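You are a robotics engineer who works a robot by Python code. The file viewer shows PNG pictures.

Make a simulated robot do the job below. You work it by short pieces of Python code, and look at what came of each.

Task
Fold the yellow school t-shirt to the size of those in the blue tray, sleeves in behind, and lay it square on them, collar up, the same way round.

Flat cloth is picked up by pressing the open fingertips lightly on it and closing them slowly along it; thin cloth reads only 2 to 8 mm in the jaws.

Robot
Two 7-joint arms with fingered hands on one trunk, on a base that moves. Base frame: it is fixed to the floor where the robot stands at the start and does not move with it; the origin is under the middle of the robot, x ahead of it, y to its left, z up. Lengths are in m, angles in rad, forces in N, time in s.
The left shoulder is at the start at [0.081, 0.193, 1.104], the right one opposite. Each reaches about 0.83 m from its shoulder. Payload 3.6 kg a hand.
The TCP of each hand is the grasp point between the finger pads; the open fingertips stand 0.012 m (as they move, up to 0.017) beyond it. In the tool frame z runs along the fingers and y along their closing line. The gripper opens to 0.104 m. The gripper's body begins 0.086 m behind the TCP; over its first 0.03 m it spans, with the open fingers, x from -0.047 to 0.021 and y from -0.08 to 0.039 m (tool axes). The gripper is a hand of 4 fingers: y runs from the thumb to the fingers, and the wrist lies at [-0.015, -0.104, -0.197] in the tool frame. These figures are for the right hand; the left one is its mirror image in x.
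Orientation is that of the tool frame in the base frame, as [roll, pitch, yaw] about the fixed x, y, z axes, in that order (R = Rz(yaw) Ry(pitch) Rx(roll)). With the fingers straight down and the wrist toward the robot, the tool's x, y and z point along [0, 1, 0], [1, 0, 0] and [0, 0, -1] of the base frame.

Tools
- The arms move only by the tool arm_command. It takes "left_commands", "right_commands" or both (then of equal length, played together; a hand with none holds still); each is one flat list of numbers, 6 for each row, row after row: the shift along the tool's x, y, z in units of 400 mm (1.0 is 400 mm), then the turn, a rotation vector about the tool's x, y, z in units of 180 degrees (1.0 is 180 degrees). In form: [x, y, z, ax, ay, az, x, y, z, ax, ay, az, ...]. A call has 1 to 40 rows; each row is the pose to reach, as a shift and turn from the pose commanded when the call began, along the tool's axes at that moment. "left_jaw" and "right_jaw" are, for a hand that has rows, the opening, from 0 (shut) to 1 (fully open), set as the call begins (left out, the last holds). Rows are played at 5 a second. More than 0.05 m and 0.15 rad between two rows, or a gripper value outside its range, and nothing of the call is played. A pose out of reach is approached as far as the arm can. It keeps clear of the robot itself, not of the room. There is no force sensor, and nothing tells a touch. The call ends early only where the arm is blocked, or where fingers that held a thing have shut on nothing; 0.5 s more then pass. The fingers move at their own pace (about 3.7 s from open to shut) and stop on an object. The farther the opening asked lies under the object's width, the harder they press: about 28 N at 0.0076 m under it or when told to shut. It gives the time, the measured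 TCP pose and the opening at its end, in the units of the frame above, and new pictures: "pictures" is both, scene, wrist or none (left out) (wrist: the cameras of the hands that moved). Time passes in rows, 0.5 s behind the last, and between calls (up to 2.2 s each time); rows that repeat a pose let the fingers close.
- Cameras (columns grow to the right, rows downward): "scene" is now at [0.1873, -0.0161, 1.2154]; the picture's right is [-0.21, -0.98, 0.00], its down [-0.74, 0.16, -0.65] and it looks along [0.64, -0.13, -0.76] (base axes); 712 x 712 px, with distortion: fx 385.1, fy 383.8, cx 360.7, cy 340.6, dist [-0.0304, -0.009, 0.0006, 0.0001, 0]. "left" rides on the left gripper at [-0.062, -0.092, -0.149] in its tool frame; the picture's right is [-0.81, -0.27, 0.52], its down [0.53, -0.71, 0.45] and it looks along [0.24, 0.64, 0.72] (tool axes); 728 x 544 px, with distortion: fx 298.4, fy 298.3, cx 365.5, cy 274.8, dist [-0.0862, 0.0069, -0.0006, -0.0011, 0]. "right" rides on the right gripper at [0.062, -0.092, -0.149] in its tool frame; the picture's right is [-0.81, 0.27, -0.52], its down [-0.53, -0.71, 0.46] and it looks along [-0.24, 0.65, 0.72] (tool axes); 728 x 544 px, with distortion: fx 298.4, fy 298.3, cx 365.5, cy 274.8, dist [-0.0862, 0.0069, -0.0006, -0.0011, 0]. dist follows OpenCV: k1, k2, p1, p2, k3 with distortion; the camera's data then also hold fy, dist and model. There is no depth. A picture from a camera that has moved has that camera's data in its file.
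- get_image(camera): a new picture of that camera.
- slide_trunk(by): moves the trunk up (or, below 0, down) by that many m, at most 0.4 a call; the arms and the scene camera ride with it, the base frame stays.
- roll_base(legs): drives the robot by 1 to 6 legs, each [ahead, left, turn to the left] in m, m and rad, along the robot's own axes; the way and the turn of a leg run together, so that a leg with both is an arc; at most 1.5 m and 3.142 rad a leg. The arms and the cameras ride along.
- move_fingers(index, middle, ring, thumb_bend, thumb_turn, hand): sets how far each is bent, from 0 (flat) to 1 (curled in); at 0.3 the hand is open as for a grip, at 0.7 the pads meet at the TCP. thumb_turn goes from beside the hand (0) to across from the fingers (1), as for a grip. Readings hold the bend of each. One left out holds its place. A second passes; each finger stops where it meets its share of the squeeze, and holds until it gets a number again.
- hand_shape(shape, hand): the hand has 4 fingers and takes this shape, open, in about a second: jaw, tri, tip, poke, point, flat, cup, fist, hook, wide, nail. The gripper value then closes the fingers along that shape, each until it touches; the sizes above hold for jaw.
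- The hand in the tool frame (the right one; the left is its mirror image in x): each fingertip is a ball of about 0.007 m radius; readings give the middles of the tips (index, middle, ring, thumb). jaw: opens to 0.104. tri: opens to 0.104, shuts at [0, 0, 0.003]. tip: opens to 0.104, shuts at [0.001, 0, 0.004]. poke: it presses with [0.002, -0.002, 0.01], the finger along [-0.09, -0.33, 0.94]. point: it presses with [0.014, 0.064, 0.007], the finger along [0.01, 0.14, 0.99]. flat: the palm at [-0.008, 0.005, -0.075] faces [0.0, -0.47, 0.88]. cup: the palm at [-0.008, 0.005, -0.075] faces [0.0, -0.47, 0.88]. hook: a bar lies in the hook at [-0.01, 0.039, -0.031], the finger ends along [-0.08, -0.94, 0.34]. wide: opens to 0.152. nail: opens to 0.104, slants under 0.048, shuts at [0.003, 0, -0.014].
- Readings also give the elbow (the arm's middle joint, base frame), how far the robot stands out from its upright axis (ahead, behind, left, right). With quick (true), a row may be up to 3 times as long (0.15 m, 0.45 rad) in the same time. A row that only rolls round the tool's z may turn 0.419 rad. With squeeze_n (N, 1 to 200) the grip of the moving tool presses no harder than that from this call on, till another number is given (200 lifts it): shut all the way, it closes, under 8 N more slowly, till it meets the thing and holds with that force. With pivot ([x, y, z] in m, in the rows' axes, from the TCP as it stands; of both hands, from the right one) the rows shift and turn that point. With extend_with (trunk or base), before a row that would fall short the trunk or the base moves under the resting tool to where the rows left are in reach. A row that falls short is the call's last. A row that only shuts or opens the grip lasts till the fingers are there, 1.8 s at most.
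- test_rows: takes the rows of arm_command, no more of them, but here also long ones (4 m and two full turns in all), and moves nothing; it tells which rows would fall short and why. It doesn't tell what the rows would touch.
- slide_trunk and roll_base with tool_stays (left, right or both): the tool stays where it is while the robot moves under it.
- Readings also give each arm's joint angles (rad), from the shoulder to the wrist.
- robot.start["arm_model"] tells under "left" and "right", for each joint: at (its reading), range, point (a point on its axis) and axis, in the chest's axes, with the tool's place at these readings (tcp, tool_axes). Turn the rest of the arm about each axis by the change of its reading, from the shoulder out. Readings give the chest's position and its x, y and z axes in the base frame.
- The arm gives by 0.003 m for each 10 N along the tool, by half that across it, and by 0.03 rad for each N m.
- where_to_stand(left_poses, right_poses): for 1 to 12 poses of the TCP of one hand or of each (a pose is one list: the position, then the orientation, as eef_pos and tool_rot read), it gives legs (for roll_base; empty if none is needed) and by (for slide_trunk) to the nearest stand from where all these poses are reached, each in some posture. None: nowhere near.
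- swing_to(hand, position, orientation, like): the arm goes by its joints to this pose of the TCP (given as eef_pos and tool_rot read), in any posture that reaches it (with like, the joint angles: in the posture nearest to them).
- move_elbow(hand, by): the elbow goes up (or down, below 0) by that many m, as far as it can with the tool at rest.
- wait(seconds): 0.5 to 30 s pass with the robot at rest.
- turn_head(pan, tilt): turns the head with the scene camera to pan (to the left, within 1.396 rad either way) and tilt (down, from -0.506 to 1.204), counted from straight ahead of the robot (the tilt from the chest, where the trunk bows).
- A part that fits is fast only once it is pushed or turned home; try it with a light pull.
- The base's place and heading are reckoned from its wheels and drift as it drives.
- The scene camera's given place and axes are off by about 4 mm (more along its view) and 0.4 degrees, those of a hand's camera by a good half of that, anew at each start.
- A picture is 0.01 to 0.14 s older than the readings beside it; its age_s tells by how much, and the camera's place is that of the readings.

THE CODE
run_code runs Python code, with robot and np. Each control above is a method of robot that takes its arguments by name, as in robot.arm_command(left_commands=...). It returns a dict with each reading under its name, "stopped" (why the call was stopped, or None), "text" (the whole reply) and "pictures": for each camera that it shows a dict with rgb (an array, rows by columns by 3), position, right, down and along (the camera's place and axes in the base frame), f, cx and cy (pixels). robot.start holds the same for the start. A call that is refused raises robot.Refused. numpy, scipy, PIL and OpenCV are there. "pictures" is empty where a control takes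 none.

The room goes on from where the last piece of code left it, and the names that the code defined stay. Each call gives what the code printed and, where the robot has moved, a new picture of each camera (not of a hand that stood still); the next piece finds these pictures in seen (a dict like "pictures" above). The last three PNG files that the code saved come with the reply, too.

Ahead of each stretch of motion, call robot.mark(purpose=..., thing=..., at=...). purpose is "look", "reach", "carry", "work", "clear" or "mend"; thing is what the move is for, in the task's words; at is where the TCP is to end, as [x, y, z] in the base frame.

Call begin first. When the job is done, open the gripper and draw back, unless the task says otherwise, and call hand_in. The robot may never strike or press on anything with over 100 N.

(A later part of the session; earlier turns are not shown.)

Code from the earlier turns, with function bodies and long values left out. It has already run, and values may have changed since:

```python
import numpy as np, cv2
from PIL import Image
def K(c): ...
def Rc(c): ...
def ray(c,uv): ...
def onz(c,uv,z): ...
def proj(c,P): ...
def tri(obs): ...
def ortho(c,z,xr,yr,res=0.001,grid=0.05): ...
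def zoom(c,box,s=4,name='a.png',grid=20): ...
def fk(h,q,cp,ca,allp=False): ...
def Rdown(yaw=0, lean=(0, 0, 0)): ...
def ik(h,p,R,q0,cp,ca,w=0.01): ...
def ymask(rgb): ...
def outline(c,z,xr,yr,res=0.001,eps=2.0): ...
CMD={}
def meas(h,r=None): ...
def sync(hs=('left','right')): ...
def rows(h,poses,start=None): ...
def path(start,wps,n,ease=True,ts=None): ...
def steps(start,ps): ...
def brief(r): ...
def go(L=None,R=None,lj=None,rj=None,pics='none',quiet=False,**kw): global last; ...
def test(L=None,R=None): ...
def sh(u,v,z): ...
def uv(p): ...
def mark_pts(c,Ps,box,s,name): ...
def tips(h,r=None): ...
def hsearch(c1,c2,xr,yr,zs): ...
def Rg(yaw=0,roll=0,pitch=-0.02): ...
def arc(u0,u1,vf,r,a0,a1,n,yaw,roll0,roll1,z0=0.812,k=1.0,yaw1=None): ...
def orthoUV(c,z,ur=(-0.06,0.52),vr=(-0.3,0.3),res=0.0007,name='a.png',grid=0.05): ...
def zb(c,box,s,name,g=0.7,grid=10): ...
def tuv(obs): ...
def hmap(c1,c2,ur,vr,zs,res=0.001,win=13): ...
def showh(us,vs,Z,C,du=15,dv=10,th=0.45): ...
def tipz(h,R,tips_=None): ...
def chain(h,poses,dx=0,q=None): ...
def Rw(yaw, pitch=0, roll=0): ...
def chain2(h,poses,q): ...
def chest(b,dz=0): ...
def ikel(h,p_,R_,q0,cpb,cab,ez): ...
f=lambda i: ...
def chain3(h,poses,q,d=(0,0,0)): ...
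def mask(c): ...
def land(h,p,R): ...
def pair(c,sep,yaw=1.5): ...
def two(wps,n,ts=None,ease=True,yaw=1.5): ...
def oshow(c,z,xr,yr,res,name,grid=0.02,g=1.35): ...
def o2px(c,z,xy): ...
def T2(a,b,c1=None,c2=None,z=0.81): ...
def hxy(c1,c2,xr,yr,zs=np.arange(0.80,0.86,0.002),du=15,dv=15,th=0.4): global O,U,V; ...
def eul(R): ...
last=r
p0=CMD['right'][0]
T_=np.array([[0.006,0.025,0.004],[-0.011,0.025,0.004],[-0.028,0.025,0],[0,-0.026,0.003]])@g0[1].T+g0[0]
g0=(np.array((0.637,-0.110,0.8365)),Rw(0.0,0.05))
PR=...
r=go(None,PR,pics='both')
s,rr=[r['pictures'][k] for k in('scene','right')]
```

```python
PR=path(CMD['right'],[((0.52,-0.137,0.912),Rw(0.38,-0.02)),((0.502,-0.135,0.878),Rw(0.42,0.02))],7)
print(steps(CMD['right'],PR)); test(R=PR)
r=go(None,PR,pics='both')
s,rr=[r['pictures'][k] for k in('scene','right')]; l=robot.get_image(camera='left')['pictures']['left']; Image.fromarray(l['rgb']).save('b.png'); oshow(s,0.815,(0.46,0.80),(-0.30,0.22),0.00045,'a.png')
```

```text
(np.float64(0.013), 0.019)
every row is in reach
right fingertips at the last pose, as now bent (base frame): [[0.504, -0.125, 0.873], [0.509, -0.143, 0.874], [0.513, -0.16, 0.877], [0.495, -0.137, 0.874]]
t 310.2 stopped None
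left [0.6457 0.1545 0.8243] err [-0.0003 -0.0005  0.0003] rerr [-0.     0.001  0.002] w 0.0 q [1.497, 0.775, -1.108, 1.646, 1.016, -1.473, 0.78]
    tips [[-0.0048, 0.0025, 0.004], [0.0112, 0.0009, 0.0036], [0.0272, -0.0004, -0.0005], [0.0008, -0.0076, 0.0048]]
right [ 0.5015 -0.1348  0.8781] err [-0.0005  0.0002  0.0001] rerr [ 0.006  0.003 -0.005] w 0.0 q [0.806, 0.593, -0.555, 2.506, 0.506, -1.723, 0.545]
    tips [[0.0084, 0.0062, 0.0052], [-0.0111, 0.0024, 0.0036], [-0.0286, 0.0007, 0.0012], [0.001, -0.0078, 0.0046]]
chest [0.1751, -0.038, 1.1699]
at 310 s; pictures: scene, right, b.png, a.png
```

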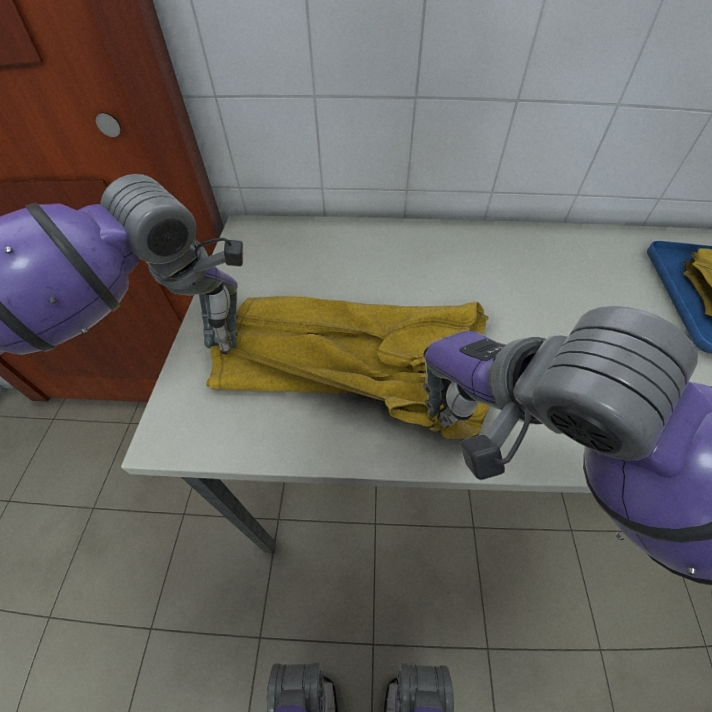

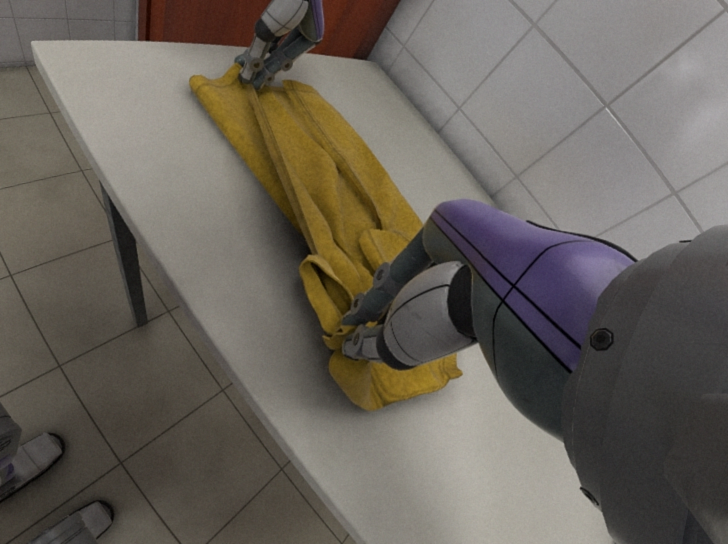

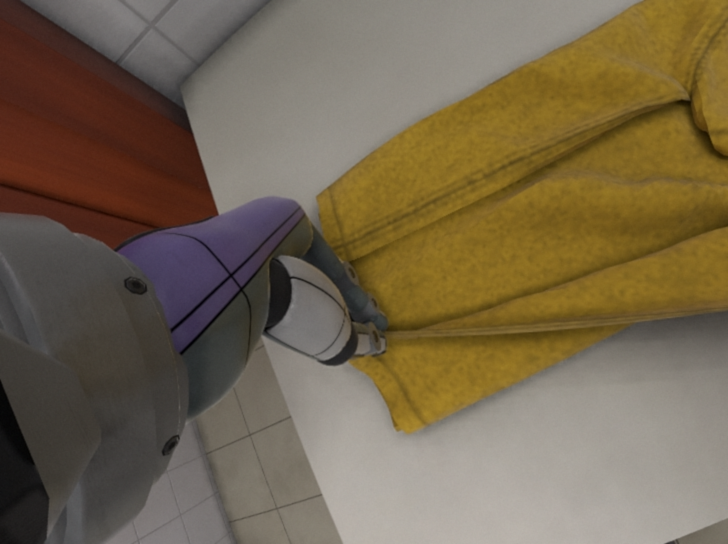

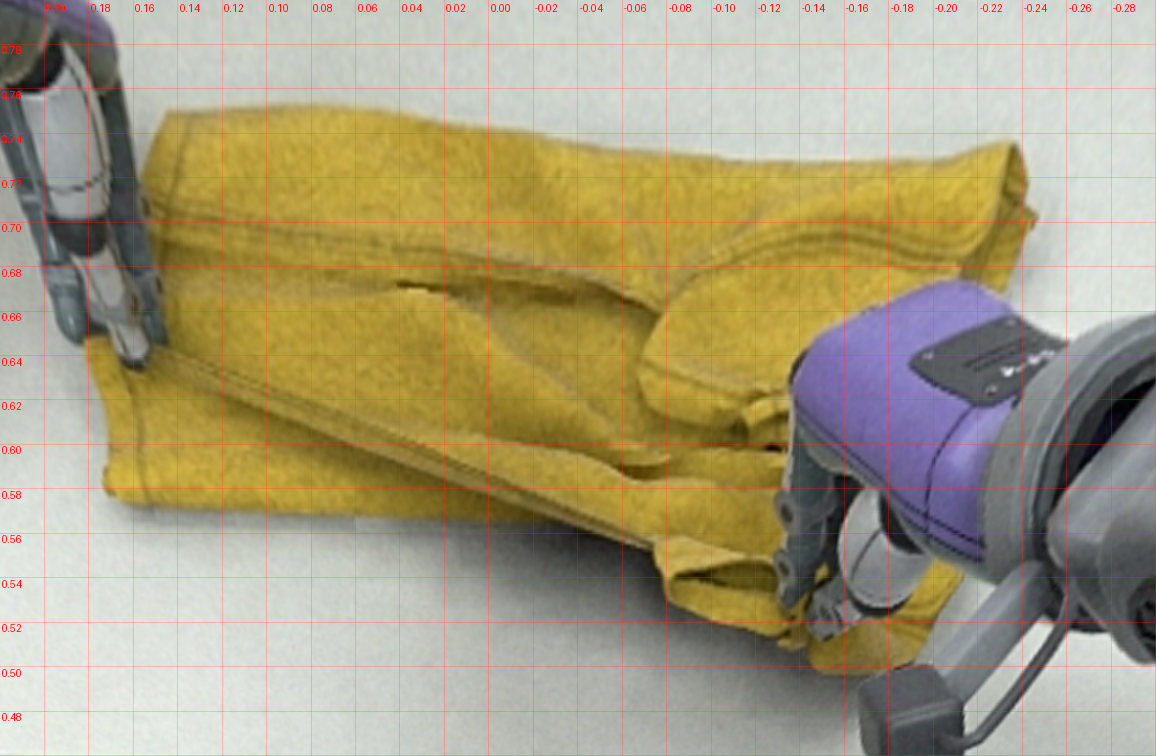

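```python
n=14
PL=path(CMD['left'],[((0.61,0.156,0.86),Rw(0,0.25)),((0.565,0.157,0.86),Rw(0,0.1)),((0.53,0.158,0.835),Rw(0,0.05))],n)
PR=path(CMD['right'],[((0.48,-0.135,0.852),Rw(0.35,0.2)),((0.44,-0.135,0.83),Rw(0.3,0.36))],n)
print(steps(CMD['left'],PL),steps(CMD['right'],PR)); test(PL,PR)
chain3('right',PR[3::5],np.array(last['right_joint angles']))
```

```text
(np.float64(0.014), 0.043) (np.float64(0.008), 0.034)
every row is in reach
left fingertips at the last pose, as now bent (base frame): [[0.532, 0.153, 0.831], [0.53, 0.169, 0.832], [0.53, 0.185, 0.836], [0.521, 0.159, 0.832]]
right fingertips at the last pose, as now bent (base frame): [[0.441, -0.125, 0.823], [0.445, -0.144, 0.825], [0.448, -0.161, 0.829], [0.432, -0.136, 0.829]]
right [ 0.495 -0.135  0.867] err 0.000 0.00 [ 0.83  0.57 -0.59  2.47  0.51 -1.8   0.57] elbow [ 0.3  -0.39  0.91] wrist [ 0.42 -0.18  1.07]
right [ 0.47  -0.135  0.845] err 0.000 0.00 [ 0.82  0.52 -0.63  2.44  0.51 -1.92  0.63] elbow [ 0.3  -0.37  0.9 ] wrist [ 0.43 -0.17  1.06]
right [ 0.44  -0.135  0.83 ] err 0.000 0.00 [ 0.83  0.54 -0.71  2.44  0.55 -1.98  0.74] elbow [ 0.3  -0.38  0.9 ] wrist [ 0.42 -0.16  1.05]
at 311 s; pictures: scene
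```

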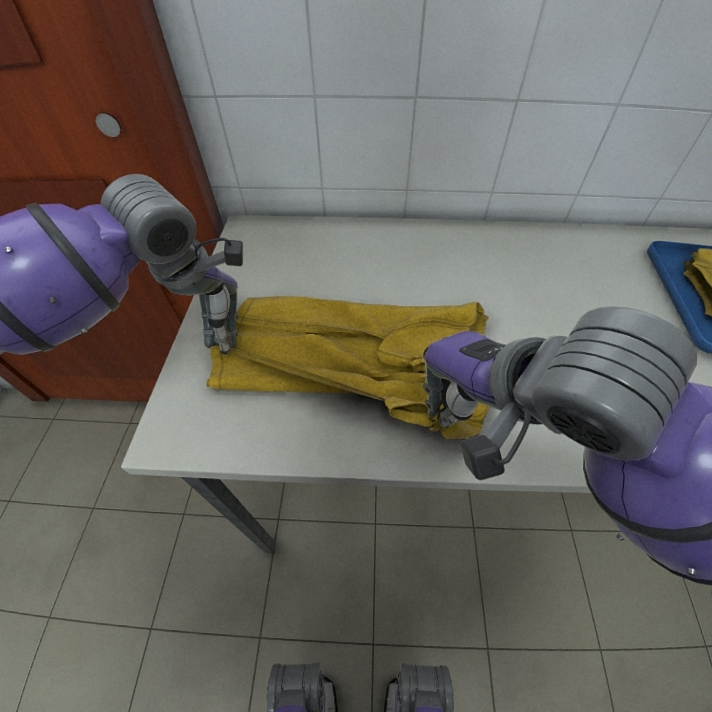

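```python
PL=path(CMD['left'],[((0.61,0.156,0.86),Rw(0,0.25)),((0.562,0.157,0.86),Rw(0,0.1)),((0.524,0.158,0.835),Rw(0,0.05))],n)
robot.mark(purpose='mend',thing='near side of the yellow t-shirt',at=[0.44,-0.135,0.83])
r=go(PL,PR,pics='both')
s,l,rr=[r['pictures'][k] for k in('scene','left','right')]; oshow(s,0.815,(0.40,0.80),(-0.30,0.22),0.00045,'a.png')
```

```text
t 313.7 stopped None
left [0.5237 0.1572 0.8358] err [-0.0003 -0.0008  0.0008] rerr [-0.002  0.004  0.002] w 0.0 q [1.222, 1.176, -1.157, 2.428, 0.518, -1.347, 1.276]
    tips [[-0.0048, 0.0025, 0.004], [0.0112, 0.0009, 0.0036], [0.0272, -0.0004, -0.0005], [0.0008, -0.0076, 0.0048]]
right [ 0.4394 -0.1345  0.8303] err [-0.0006  0.0005  0.0003] rerr [0.001 0.002 0.003] w 0.0 q [0.941, 0.639, -0.84, 2.442, 0.634, -1.895, 0.867]
    tips [[0.0084, 0.0062, 0.0052], [-0.0111, 0.0024, 0.0036], [-0.0276, -0.0005, -0.0003], [0.001, -0.0078, 0.0046]]
chest [0.1752, -0.038, 1.1698]
at 314 s; pictures: scene, right, left, a.png
```

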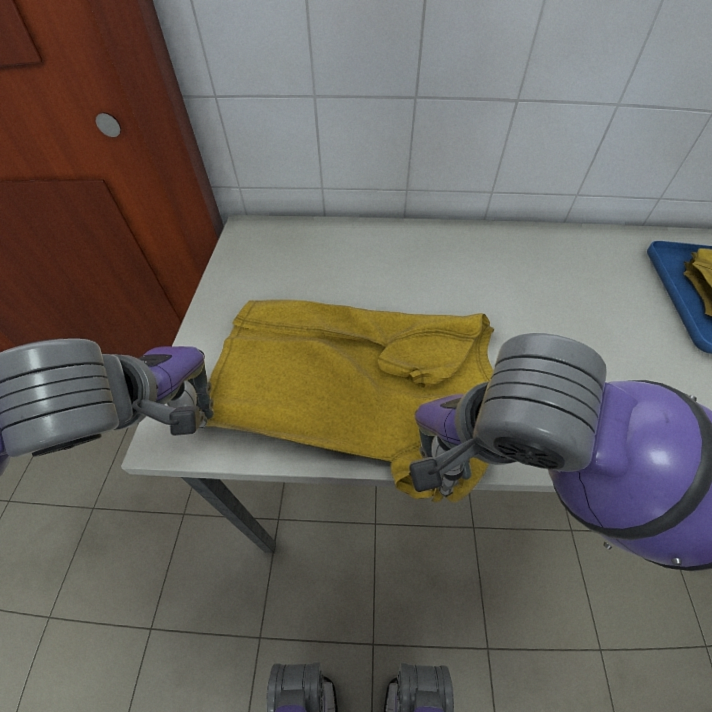

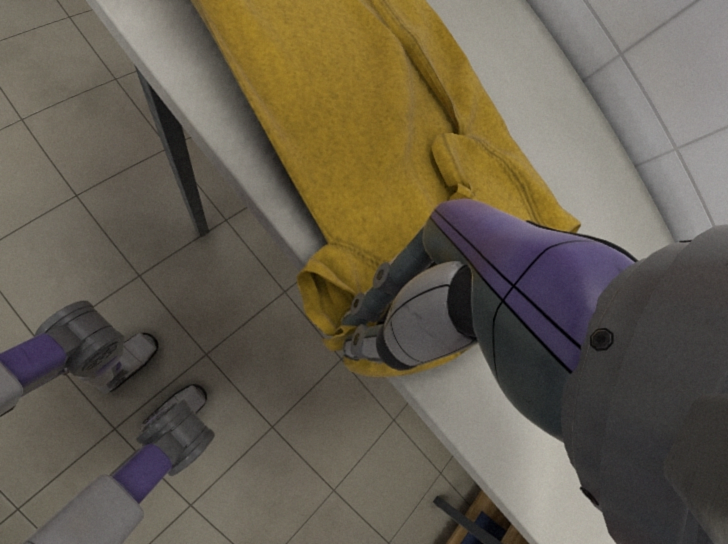

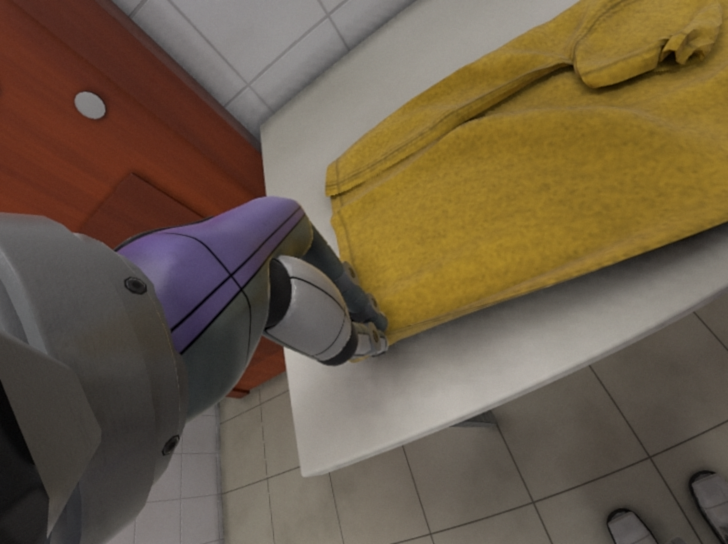

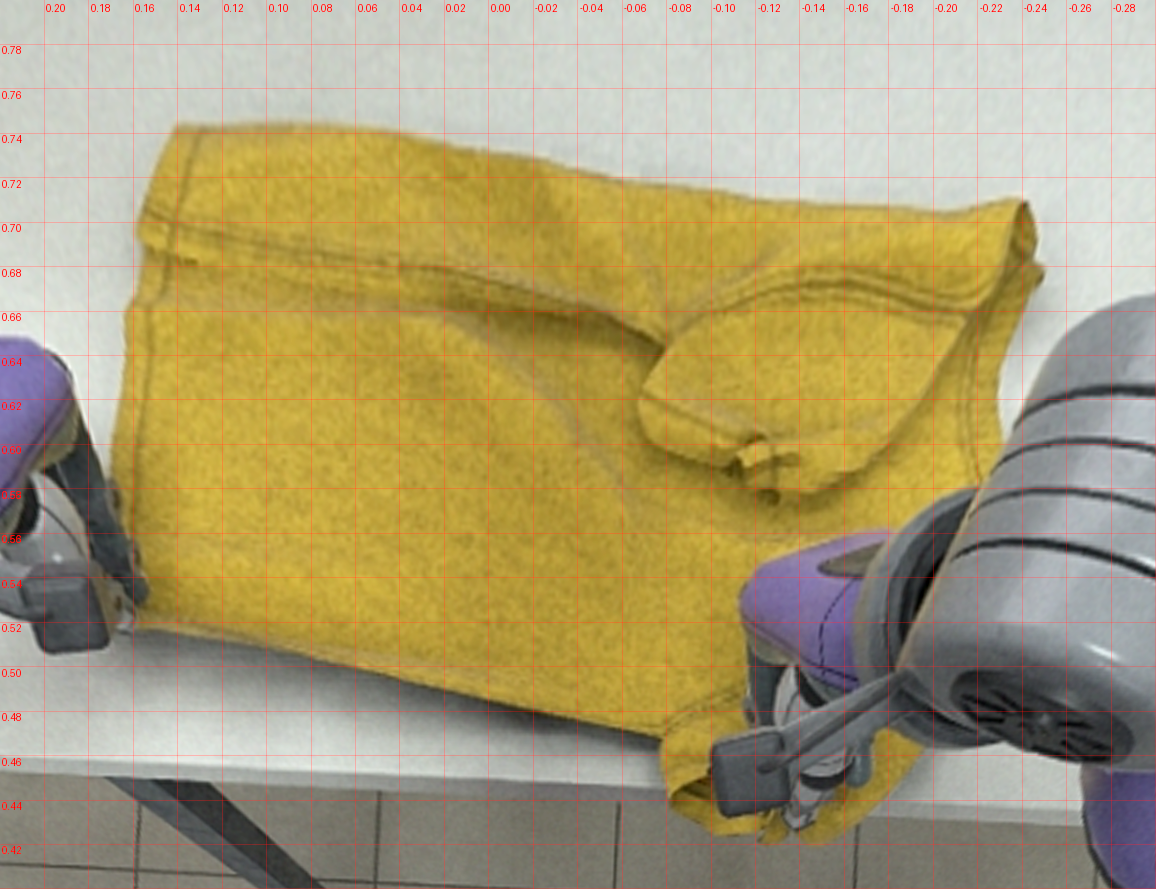

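```python
n=17
PL=path(CMD['left'],[((0.545,0.159,0.860),Rw(0,0.05)),((0.587,0.158,0.864),Rw(0,0.2)),((0.628,0.156,0.824),Rw(0,0.42))],n,ts=[0,0.3,0.62,1])
PR=path(CMD['right'],[((0.478,-0.137,0.872),Rw(0.32,0.25)),((0.545,-0.14,0.892),Rw(0.25,0.22)),((0.612,-0.142,0.842),Rw(0.1,0.4))],n,ts=[0,0.3,0.62,1])
print(steps(CMD['left'],PL),steps(CMD['right'],PR)); test(PL,PR)
```

```text
(np.float64(0.011), 0.042) (np.float64(0.018), 0.043)
every row is in reach
left fingertips at the last pose, as now bent (base frame): [[0.629, 0.151, 0.819], [0.627, 0.167, 0.82], [0.628, 0.183, 0.824], [0.619, 0.157, 0.824]]
right fingertips at the last pose, as now bent (base frame): [[0.615, -0.133, 0.835], [0.614, -0.152, 0.837], [0.614, -0.169, 0.841], [0.604, -0.141, 0.841]]
at 314 s; pictures: scene
```

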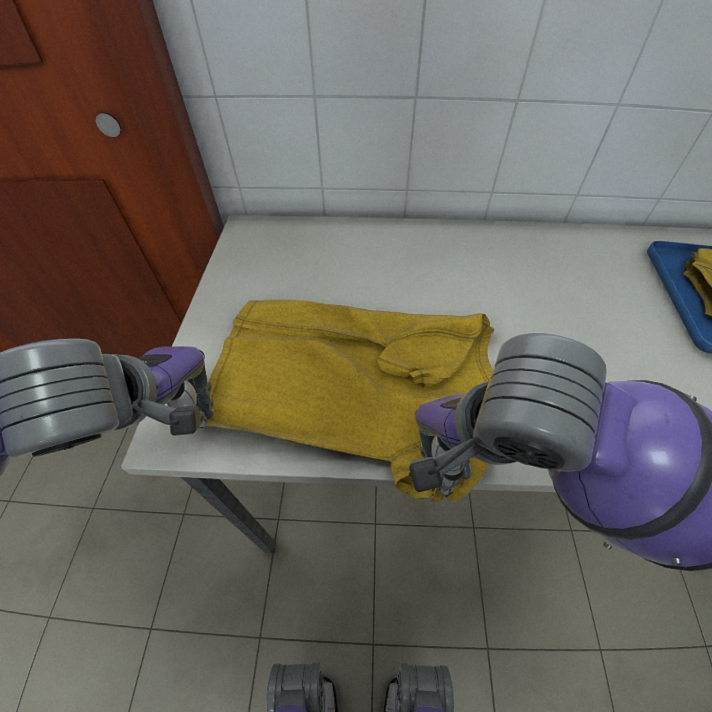

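```python
robot.mark(purpose='work',thing='near side of the yellow t-shirt',at=[0.612,-0.142,0.842])
r=go(PL,PR,pics='both')
s,l,rr=[r['pictures'][k] for k in('scene','left','right')]; oshow(s,0.815,(0.46,0.80),(-0.30,0.22),0.00045,'a.png'); oshow(rr,0.815,(0.46,0.80),(-0.30,0.22),0.00045,'b.png')
```

```text
t 317.6 stopped None
left [0.6277 0.1555 0.824 ] err [-0.0003 -0.0005  0.    ] rerr [ 0.    -0.001  0.   ] w 0.0 q [1.491, 0.826, -1.129, 1.735, 1.025, -1.468, 0.829]
    tips [[-0.0048, 0.0025, 0.004], [0.0112, 0.0009, 0.0036], [0.0272, -0.0004, -0.0005], [0.0008, -0.0076, 0.0048]]
right [ 0.6119 -0.1413  0.8418] err [-0.0001  0.0007 -0.0002] rerr [ 0.005  0.002 -0.003] w 0.0 q [1.312, 0.501, -0.852, 1.792, 0.775, -1.761, 0.773]
    tips [[0.0083, 0.0053, 0.005], [-0.0111, 0.0024, 0.0036], [-0.0287, 0.0005, 0.0005], [0.001, -0.0078, 0.0046]]
chest [0.1752, -0.038, 1.169]
at 318 s; pictures: scene, right, left, a.png, b.png
```

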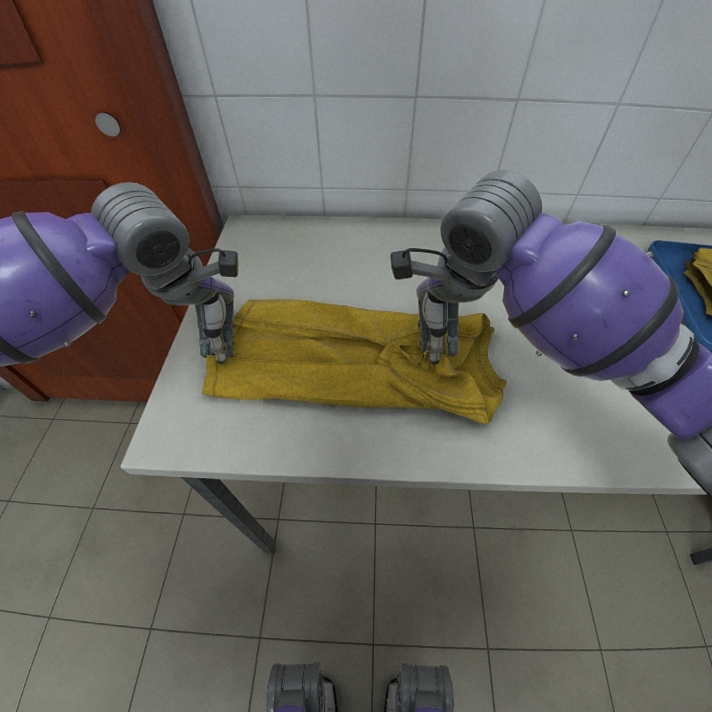

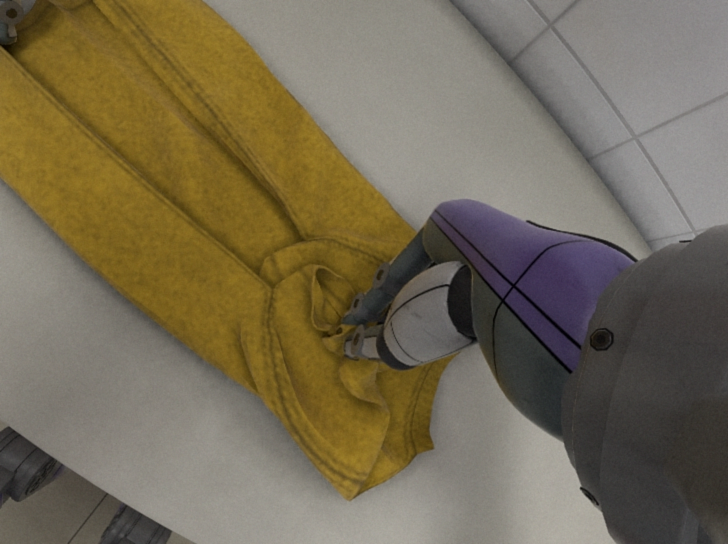

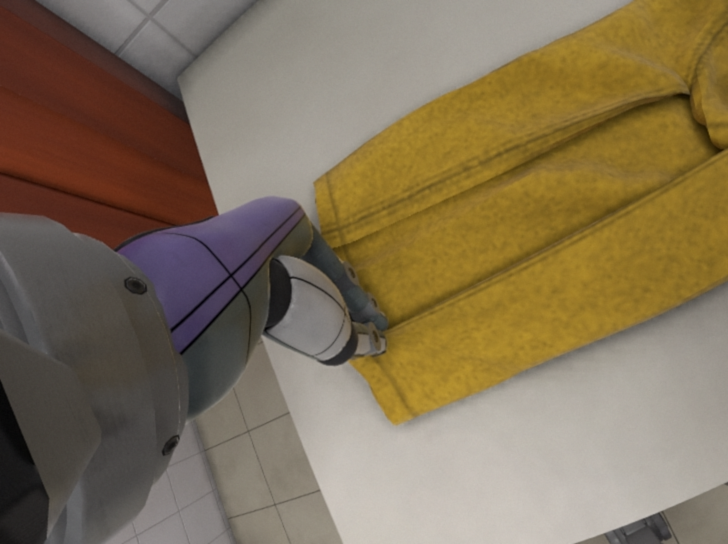

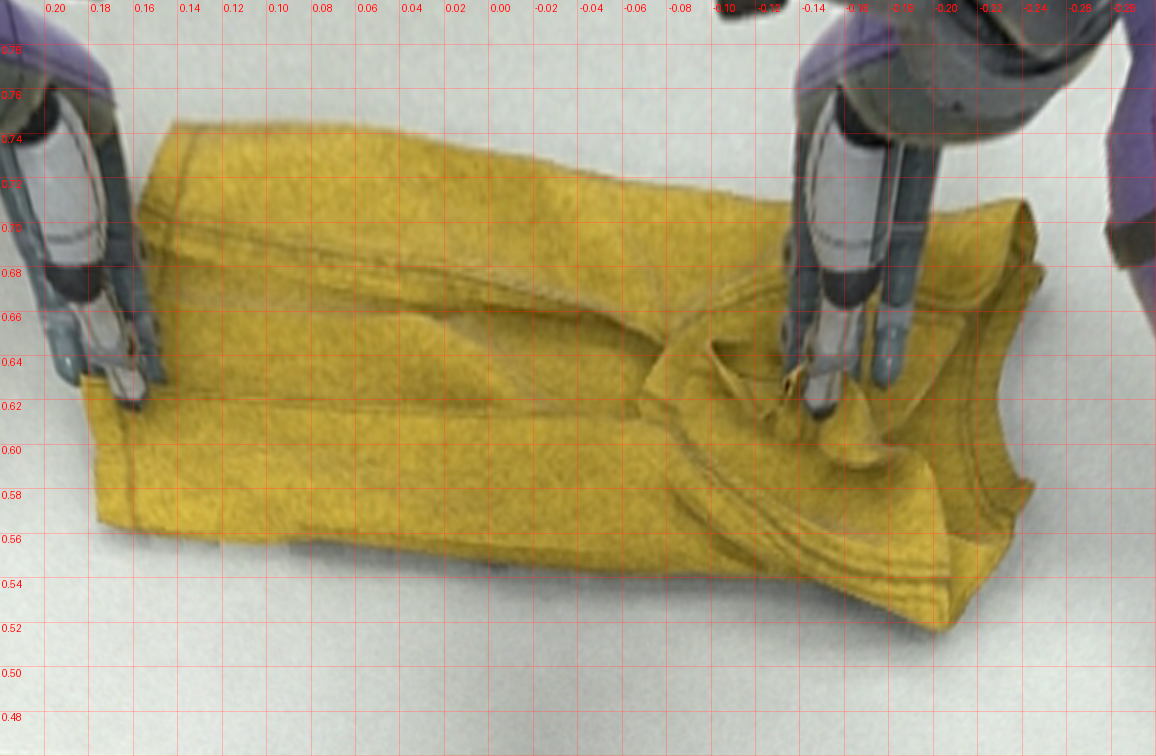

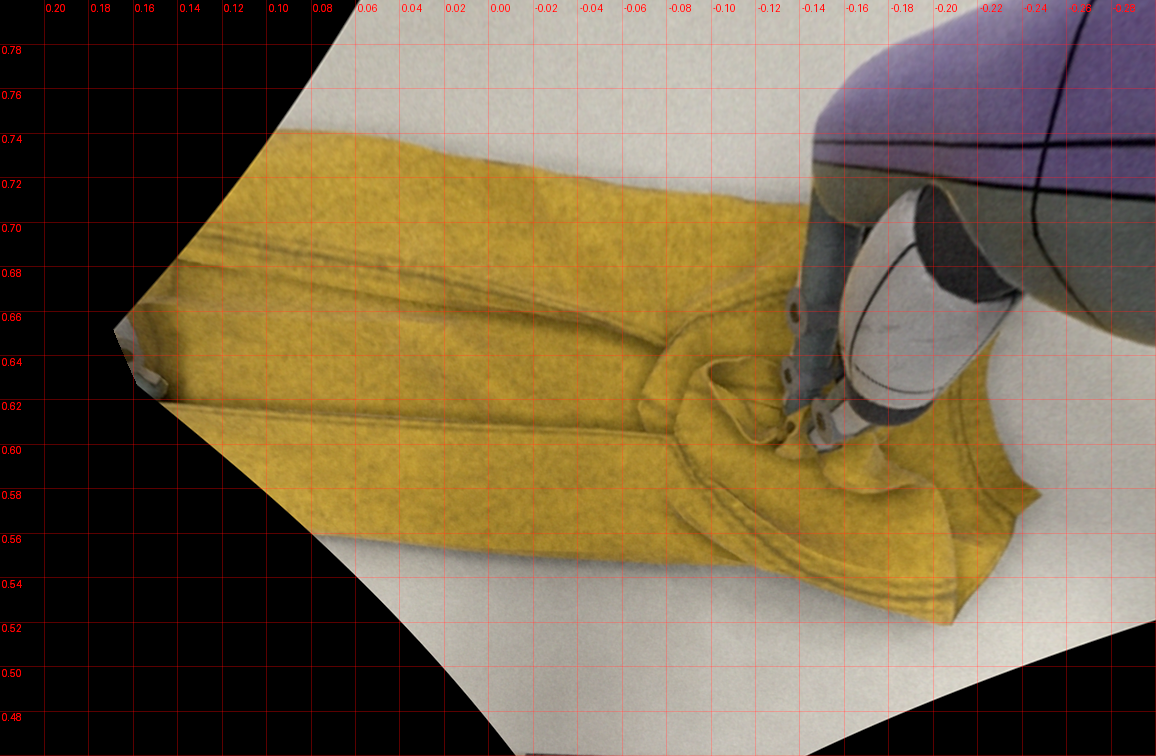

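```python
pl,Rl=CMD['left']; pr,Rr=CMD['right']
n=8
PL=path(CMD['left'],[(pl+[0.016,0,-0.001],Rl)],n); PR=path(CMD['right'],[(pr+[0.006,0.008,-0.001],Rw(0.85,0.25))],n)
print(steps(CMD['right'],PR)); test(PL,PR)
r=go(PL,PR,pics='both')
s,l,rr=[r['pictures'][k] for k in('scene','left','right')]; oshow(s,0.815,(0.46,0.80),(-0.30,0.22),0.00045,'a.png')
```

```text
(np.float64(0.002), 0.123)
every row is in reach
left fingertips at the last pose, as now bent (base frame): [[0.645, 0.151, 0.818], [0.643, 0.167, 0.819], [0.644, 0.183, 0.823], [0.635, 0.157, 0.823]]
right fingertips at the last pose, as now bent (base frame): [[0.614, -0.125, 0.835], [0.627, -0.139, 0.837], [0.639, -0.152, 0.84], [0.612, -0.139, 0.839]]
t 319.7 stopped None
left [0.6434 0.1559 0.8238] err [-0.0006 -0.0001  0.0008] rerr [-0.     0.006  0.   ] w 0.0 q [1.51, 0.785, -1.126, 1.653, 1.031, -1.468, 0.784]
    tips [[-0.0048, 0.0025, 0.004], [0.0112, 0.0009, 0.0036], [0.0272, -0.0004, -0.0005], [0.0008, -0.0076, 0.0048]]
right [ 0.6179 -0.1336  0.8413] err [-0.0001  0.0004  0.0003] rerr [ 0.009 -0.004  0.001] w 0.0 q [1.314, 0.585, -0.873, 1.803, 0.983, -1.475, 0.04]
    tips [[0.0077, 0.0061, 0.0051], [-0.0111, 0.0024, 0.0036], [-0.028, -0.0003, 0.0002], [0.001, -0.0078, 0.0046]]
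chest [0.1752, -0.0381, 1.169]
at 320 s; pictures: scene, right, left, a.png
```

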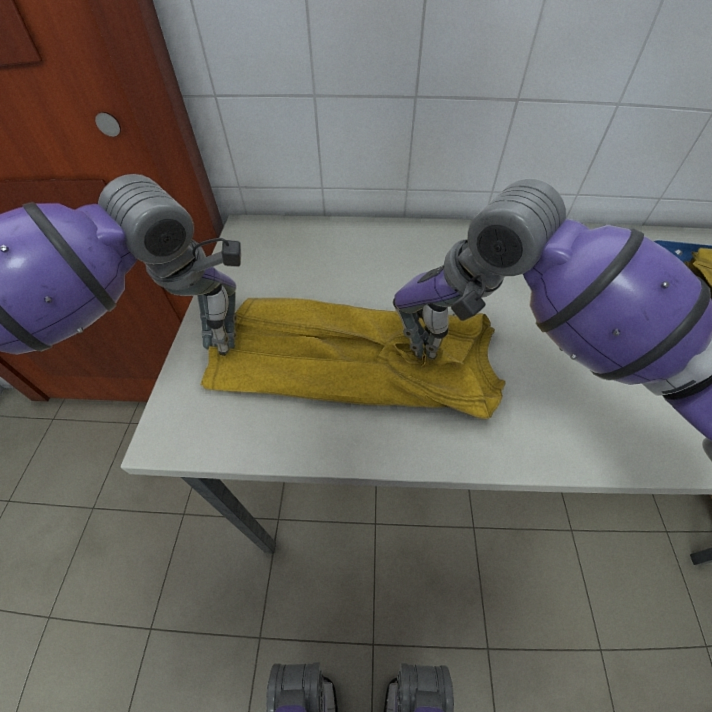

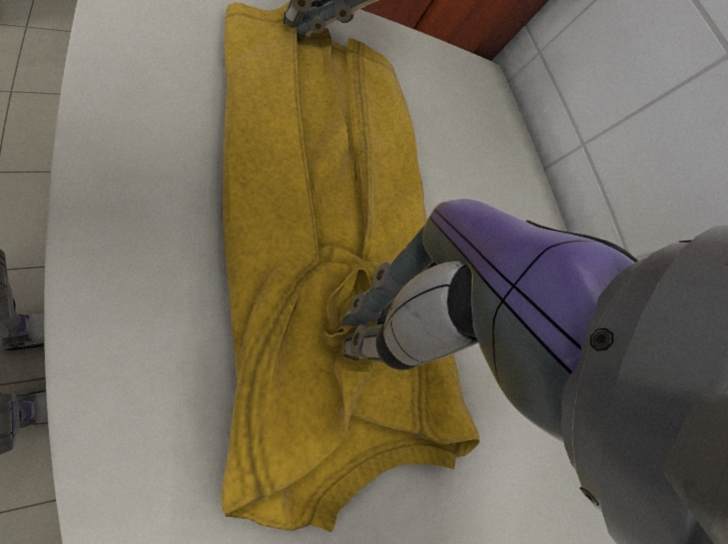

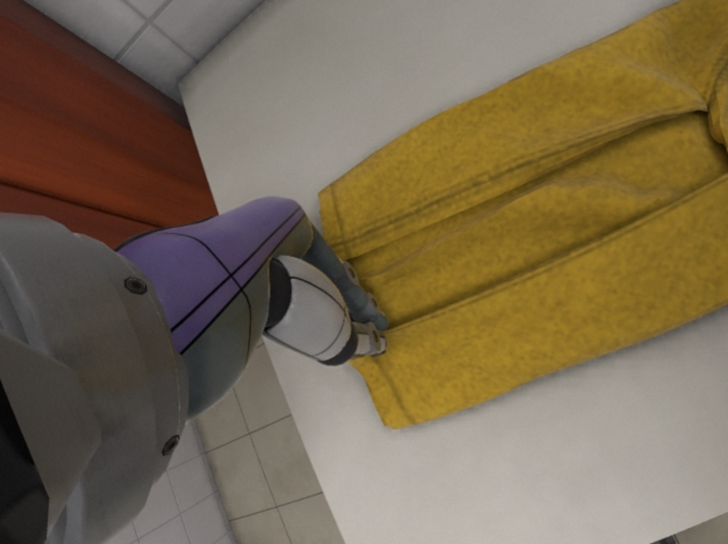

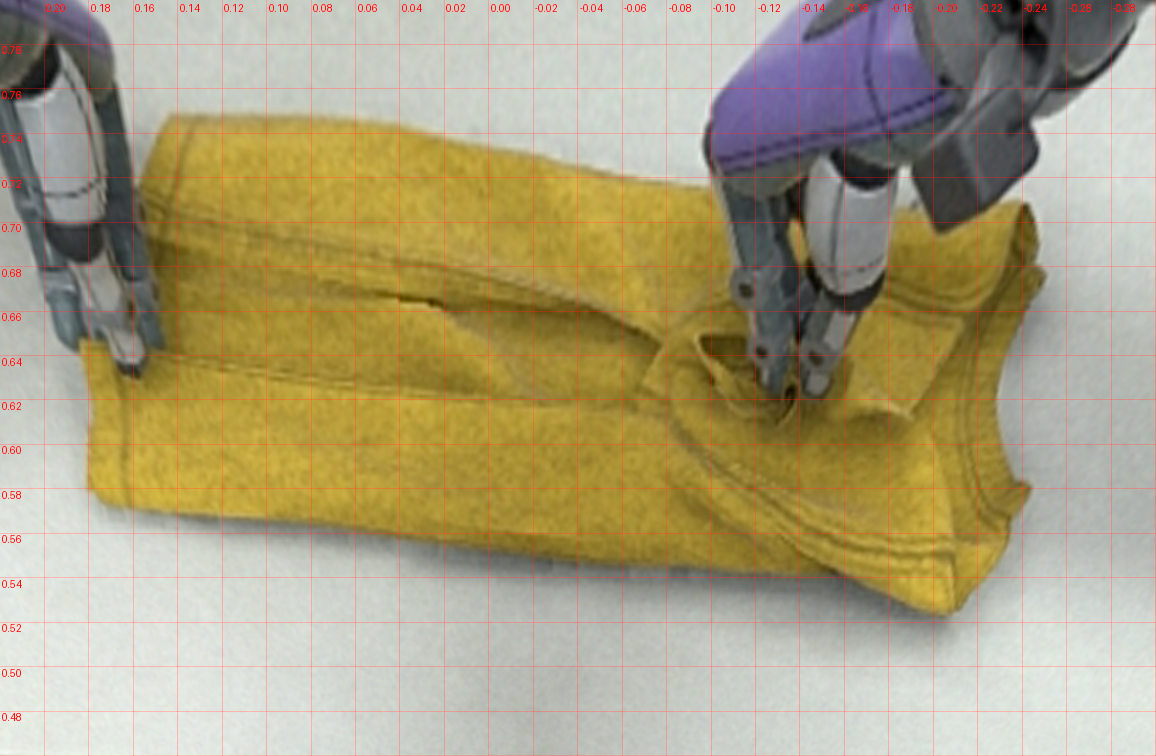

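```python
pl,Rl=CMD['left']; pr,Rr=CMD['right']
n=20; ts=[0,0.22,0.42,0.6,1]
yr=np.array([np.cos(0.5),np.sin(0.5),0])
PL=path(CMD['left'],[(pl+[0.005,0,0.005],Rl),(pl+[0.022,0.004,0.014],Rl),(pl+[0.02,0.02,0.06],Rw(-0.2,0.25)),((0.59,0.20,0.93),Rw(-1.2,-0.15))],n,ts=ts,ease=False)
PR=path(CMD['right'],[(pr+0.008*yr+[0,0,0.003],Rr),(pr+0.04*yr+[0,0,0.004],Rw(0.85,0.15)),(pr+0.06*yr+[0,0,0.035],Rw(0.9,0.1)),((0.67,-0.14,0.95),Rw(1.2,-0.05))],n,ts=ts,ease=False)
print(steps(CMD['left'],PL),steps(CMD['right'],PR)); test(PL,PR)
```

```text
(np.float64(0.017), 0.134) (np.float64(0.013), 0.042)
every row is in reach
left fingertips at the last pose, as now bent (base frame): [[0.587, 0.195, 0.927], [0.601, 0.202, 0.927], [0.615, 0.21, 0.93], [0.588, 0.207, 0.925]]
right fingertips at the last pose, as now bent (base frame): [[0.665, -0.131, 0.945], [0.681, -0.141, 0.946], [0.696, -0.15, 0.949], [0.666, -0.146, 0.946]]
at 320 s; pictures: scene
```

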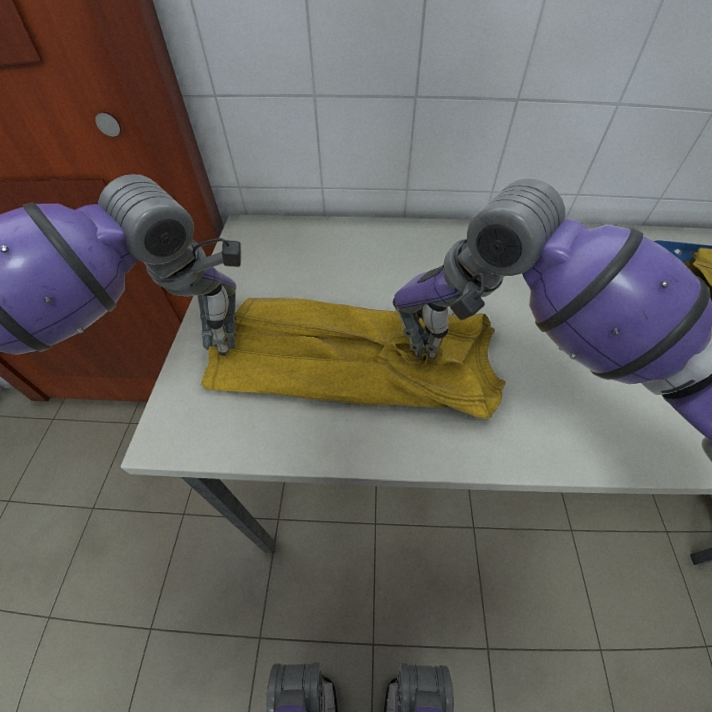

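```python
robot.mark(purpose='clear',thing='near side of the yellow t-shirt',at=[0.67,-0.14,0.95])
r=go(PL,PR,lj=0.28,rj=0.34,pics='both')
s,l,rr=[r['pictures'][k] for k in('scene','left','right')]; oshow(s,0.815,(0.46,0.80),(-0.30,0.22),0.00045,'a.png')
hxy(s,rr,(0.51,0.76),(-0.26,0.19),du=15,dv=20,zs=np.arange(0.80,0.875,0.002))
```

```text
t 325.3 stopped None
left [0.5901 0.2002 0.9302] err [0.0001 0.0002 0.0002] rerr [-0.004  0.001  0.005] w 0.03 q [1.3, 1.278, -0.817, 1.866, 1.934, -1.035, -0.822]
    tips [[-0.0059, 0.0216, 0.0046], [0.0111, 0.0217, 0.0045], [0.0264, 0.0221, 0.0004], [0.0002, -0.0231, 0.0036]]
right [ 0.6697 -0.14    0.9502] err [-0.0003  0.      0.0002] rerr [ 0.001 -0.    -0.006] w 0.0363 q [1.459, 0.607, -0.691, 1.644, 1.381, -1.421, -0.466]
    tips [[0.0066, 0.0251, 0.0038], [-0.0108, 0.0252, 0.0045], [-0.0287, 0.0248, 0.0002], [-0.0001, -0.0257, 0.0028]]
chest [0.1752, -0.038, 1.1695]
       185  165  145  125  105   85   65   45   25    5  -15  -35  -55  -75  -95 -115 -135 -155 -175 -195 -215 -235 -255
  755    .    .    .   18   20   22   20    4    0    .   12    .   32    .    .    .    .    .    .    .    .    .   14
  740    .    8    6   18   20   22   20   22    .    .    .   28    .    .    .    .    .    .    .    .    .    .    .
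  725    .   10    8    .    .    .    .    .    .   20   22   18   18   18   18    .    .    .    .    .    .    .    .
  710    .   14    .    .    .    .    .   28    .    .    .   18   20   20   18   12   12   14   16    .    .   28    .
  695   38    .    .   16   16    .   18   18    .    .   16    .    .   16   14   14   16   18   18    .    .   28   16
  680    .    .    .   14    .   14   16   42   20   20   20    .   20   14    .   20   22   20   24   24   26   30   14
  665   42    .    .    .    .   34    .   18   18   40   20   20   18   16   22   20   20    .   12   10   16    8    0
  650    .    .    .    .    .   34   58   20   18   18   74   20   16   16   26   26    .    .   10   10   18    2    2
  635    .    .    .   22    .   20    .    .   58    .    2    .    8   14   24   24    .    .    6   26    4    0    .
  620    8   22    .   22   22   20   74   22   22   22   20   22   74   16   20   22   20   34   30   26    4    0   44
  605    4    6    .    .    .   20   20   22   22   24   24   22   74   20   22   24   22   22   26   22    4    0   44
  590    6   22    .    .    .    .    .    .    .    .    .    .   20   22   24    .   24   20   20   18    .    4    .
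  575    8    8   12    4    .    .   16    .    .    .    .    .    .   22   26   30   30    .   20   16   64   12    .
  560    2    8   10    4   10    8    8    8    8    8    8    6    .    .   24    4   30   28   26   22   16    8    .
  545    .    .    .    4    8    6    8    4    4    6    8    8    8    6    8    4    .    .   26   24   16    .    .
  530    .    .    .    .    .    .    .    .    4   10    0    0    0    2    0    0    2    .   12   12   16    .    .
  515   12    .    .    .    .    .    .    .    .    .    .    .    .   72    .   22   14   14   10   10   16    .    .
at 325 s; pictures: scene, right, left, a.png
```

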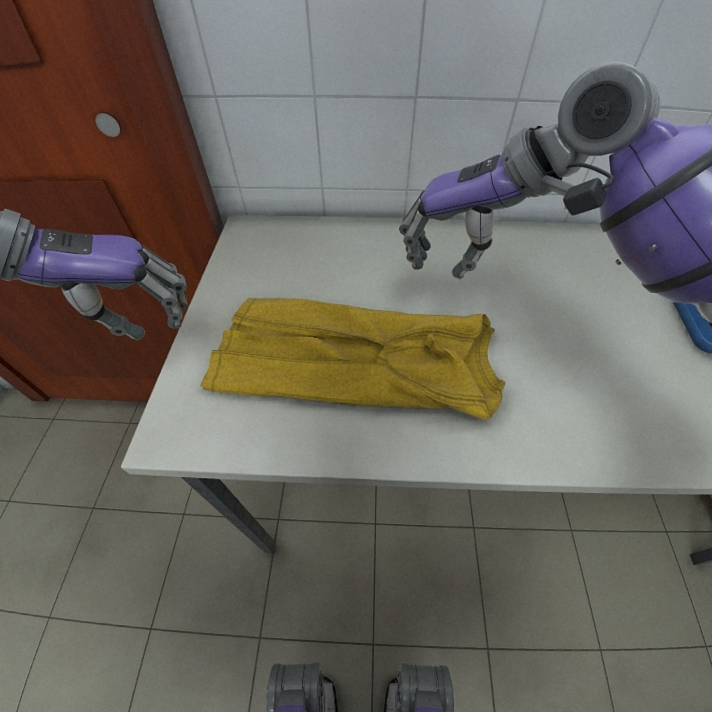

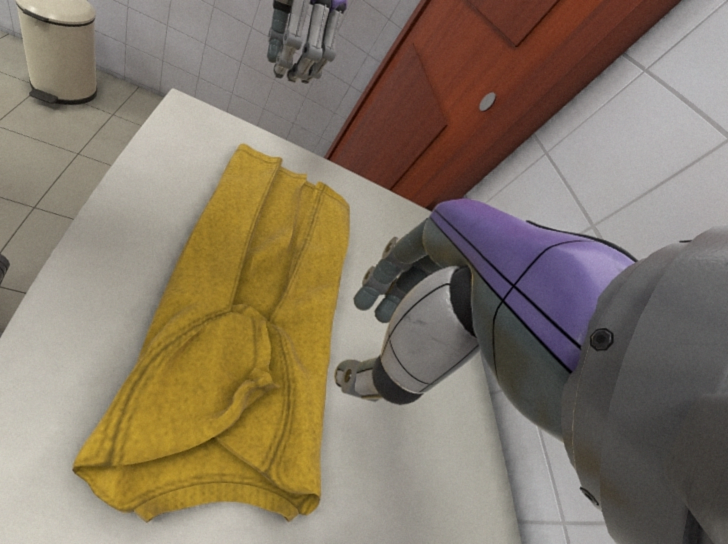

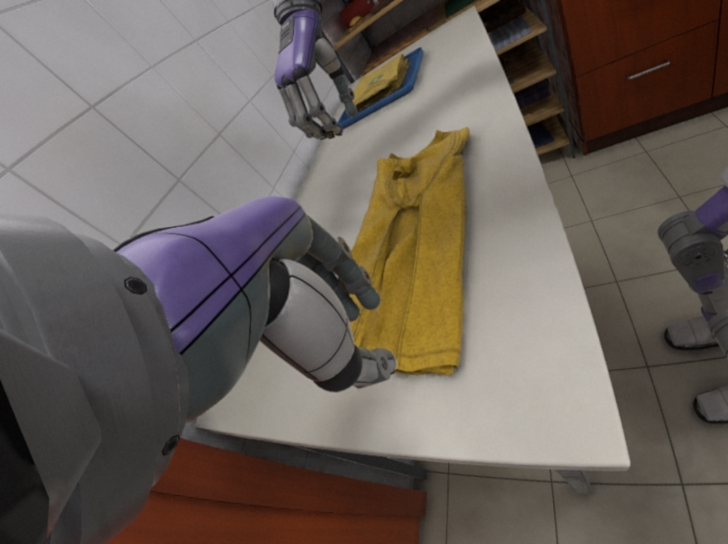

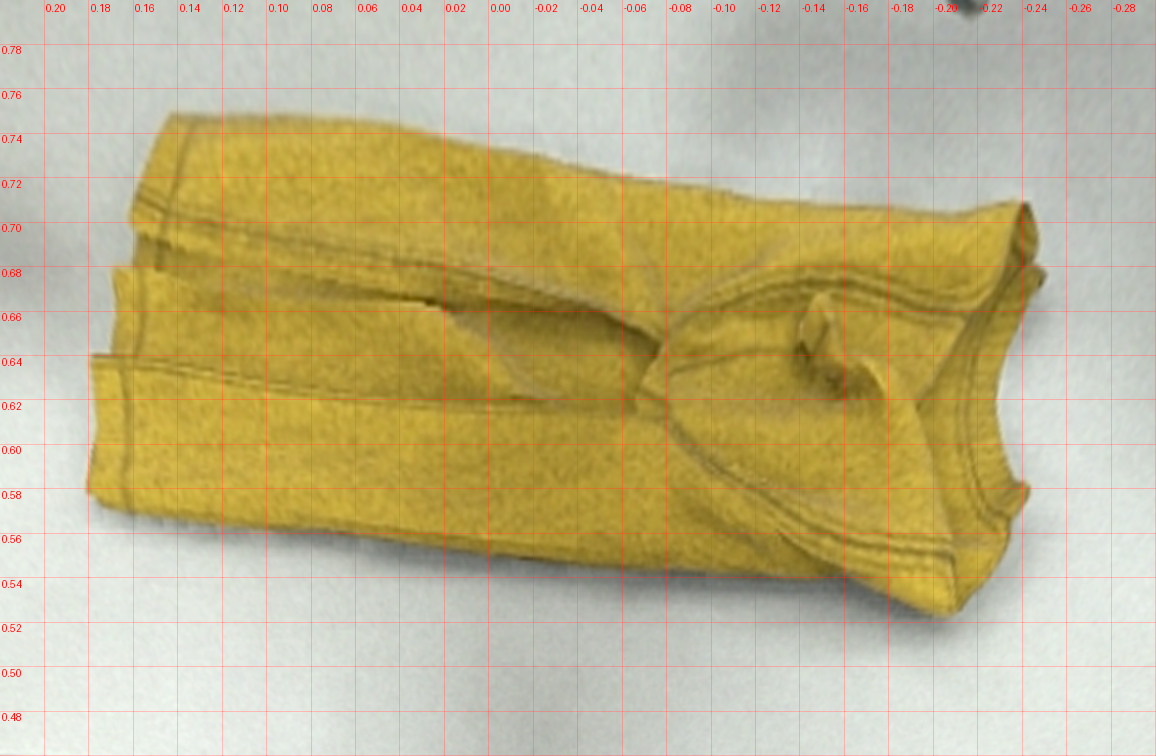

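```python
cpb=np.array(last['chest position']); cab=np.array(last['chest axes'])
qL=np.array(last['left_joint angles']); qR=np.array(last['right_joint angles'])
YA=1.46; d=np.array([0.07,0.035,0])
chain3('left',[((0.597,0.168,0.818),Rw(YA-np.pi,-0.3)),((0.58,-0.02,0.985),Rw(YA-np.pi,0)),((0.558,-0.20,0.84),Rw(YA-np.pi,0.5)),((0.56,-0.22,0.82),Rw(YA-np.pi,0.35)),((0.57,-0.15,1.05),Rw(YA-np.pi,0))],qL,d)
chain3('right',[((0.72,0.143,0.818),Rw(YA,0.3)),((0.70,-0.04,0.985),Rw(YA,0)),((0.68,-0.215,0.84),Rw(YA,-0.6)),((0.68,-0.23,0.82),Rw(YA,-0.35)),((0.69,-0.16,1.05),Rw(YA,0))],qR,d)
zb(l,(330,290,480,390),6,'a.png'); zb(rr,(220,130,370,240),6,'b.png'); zb(s,(190,290,290,400),8,'c.png')
```

```text
left [0.597 0.168 0.818] err 0.000 0.00 [ 1.08  1.07 -0.87  1.75  2.06 -1.13 -1.42] elbow [0.38 0.45 1.03] wrist [0.63 0.32 0.98]
left [ 0.58  -0.02   0.985] err 0.000 0.00 [ 1.68  0.58 -1.03  2.06  1.6  -1.38 -0.29] elbow [0.53 0.34 1.07] wrist [0.61 0.08 1.18]
left [ 0.558 -0.2    0.84 ] err 0.000 0.00 [ 1.72 -0.24 -1.51  1.32  1.22 -1.48 -0.12] elbow [0.54 0.08 1.06] wrist [ 0.57 -0.2   1.06]
left [ 0.56 -0.22  0.82] err 0.000 0.00 [ 1.65 -0.2  -1.5   1.34  1.18 -1.33 -0.16] elbow [0.54 0.1  1.04] wrist [ 0.58 -0.19  1.04]
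left [ 0.57 -0.15  1.05] err 0.000 0.00 [ 1.84  0.13 -1.04  1.81  1.5  -1.46 -0.08] elbow [0.57 0.2  1.1 ] wrist [ 0.6  -0.05  1.25]
right [0.72  0.143 0.818] err 0.000 0.00 [ 1.6  -0.19 -1.12  0.87  1.05 -1.35 -0.56] elbow [ 0.54 -0.11  1.04] wrist [0.73 0.1  1.04]
right [ 0.7   -0.04   0.985] err 0.000 0.00 [ 1.55  0.45 -0.72  1.67  1.42 -1.6  -0.49] elbow [ 0.52 -0.32  1.03] wrist [ 0.7  -0.15  1.18]
right [ 0.68  -0.215  0.84 ] err 0.000 0.00 [ 0.9   0.6  -0.09  1.3   1.84 -1.59 -1.45] elbow [ 0.39 -0.37  0.93] wrist [ 0.67 -0.41  0.94]
right [ 0.68 -0.23  0.82] err 0.000 0.00 [ 0.93  0.66 -0.18  1.38  1.66 -1.56 -1.36] elbow [ 0.39 -0.38  0.94] wrist [ 0.68 -0.4   0.97]
right [ 0.69 -0.16  1.05] err 0.000 0.00 [ 1.54  0.57 -0.39  1.67  1.54 -1.9  -0.6 ] elbow [ 0.51 -0.36  1.05] wrist [ 0.69 -0.27  1.25]
at 325 s; pictures: a.png, b.png, c.png
```

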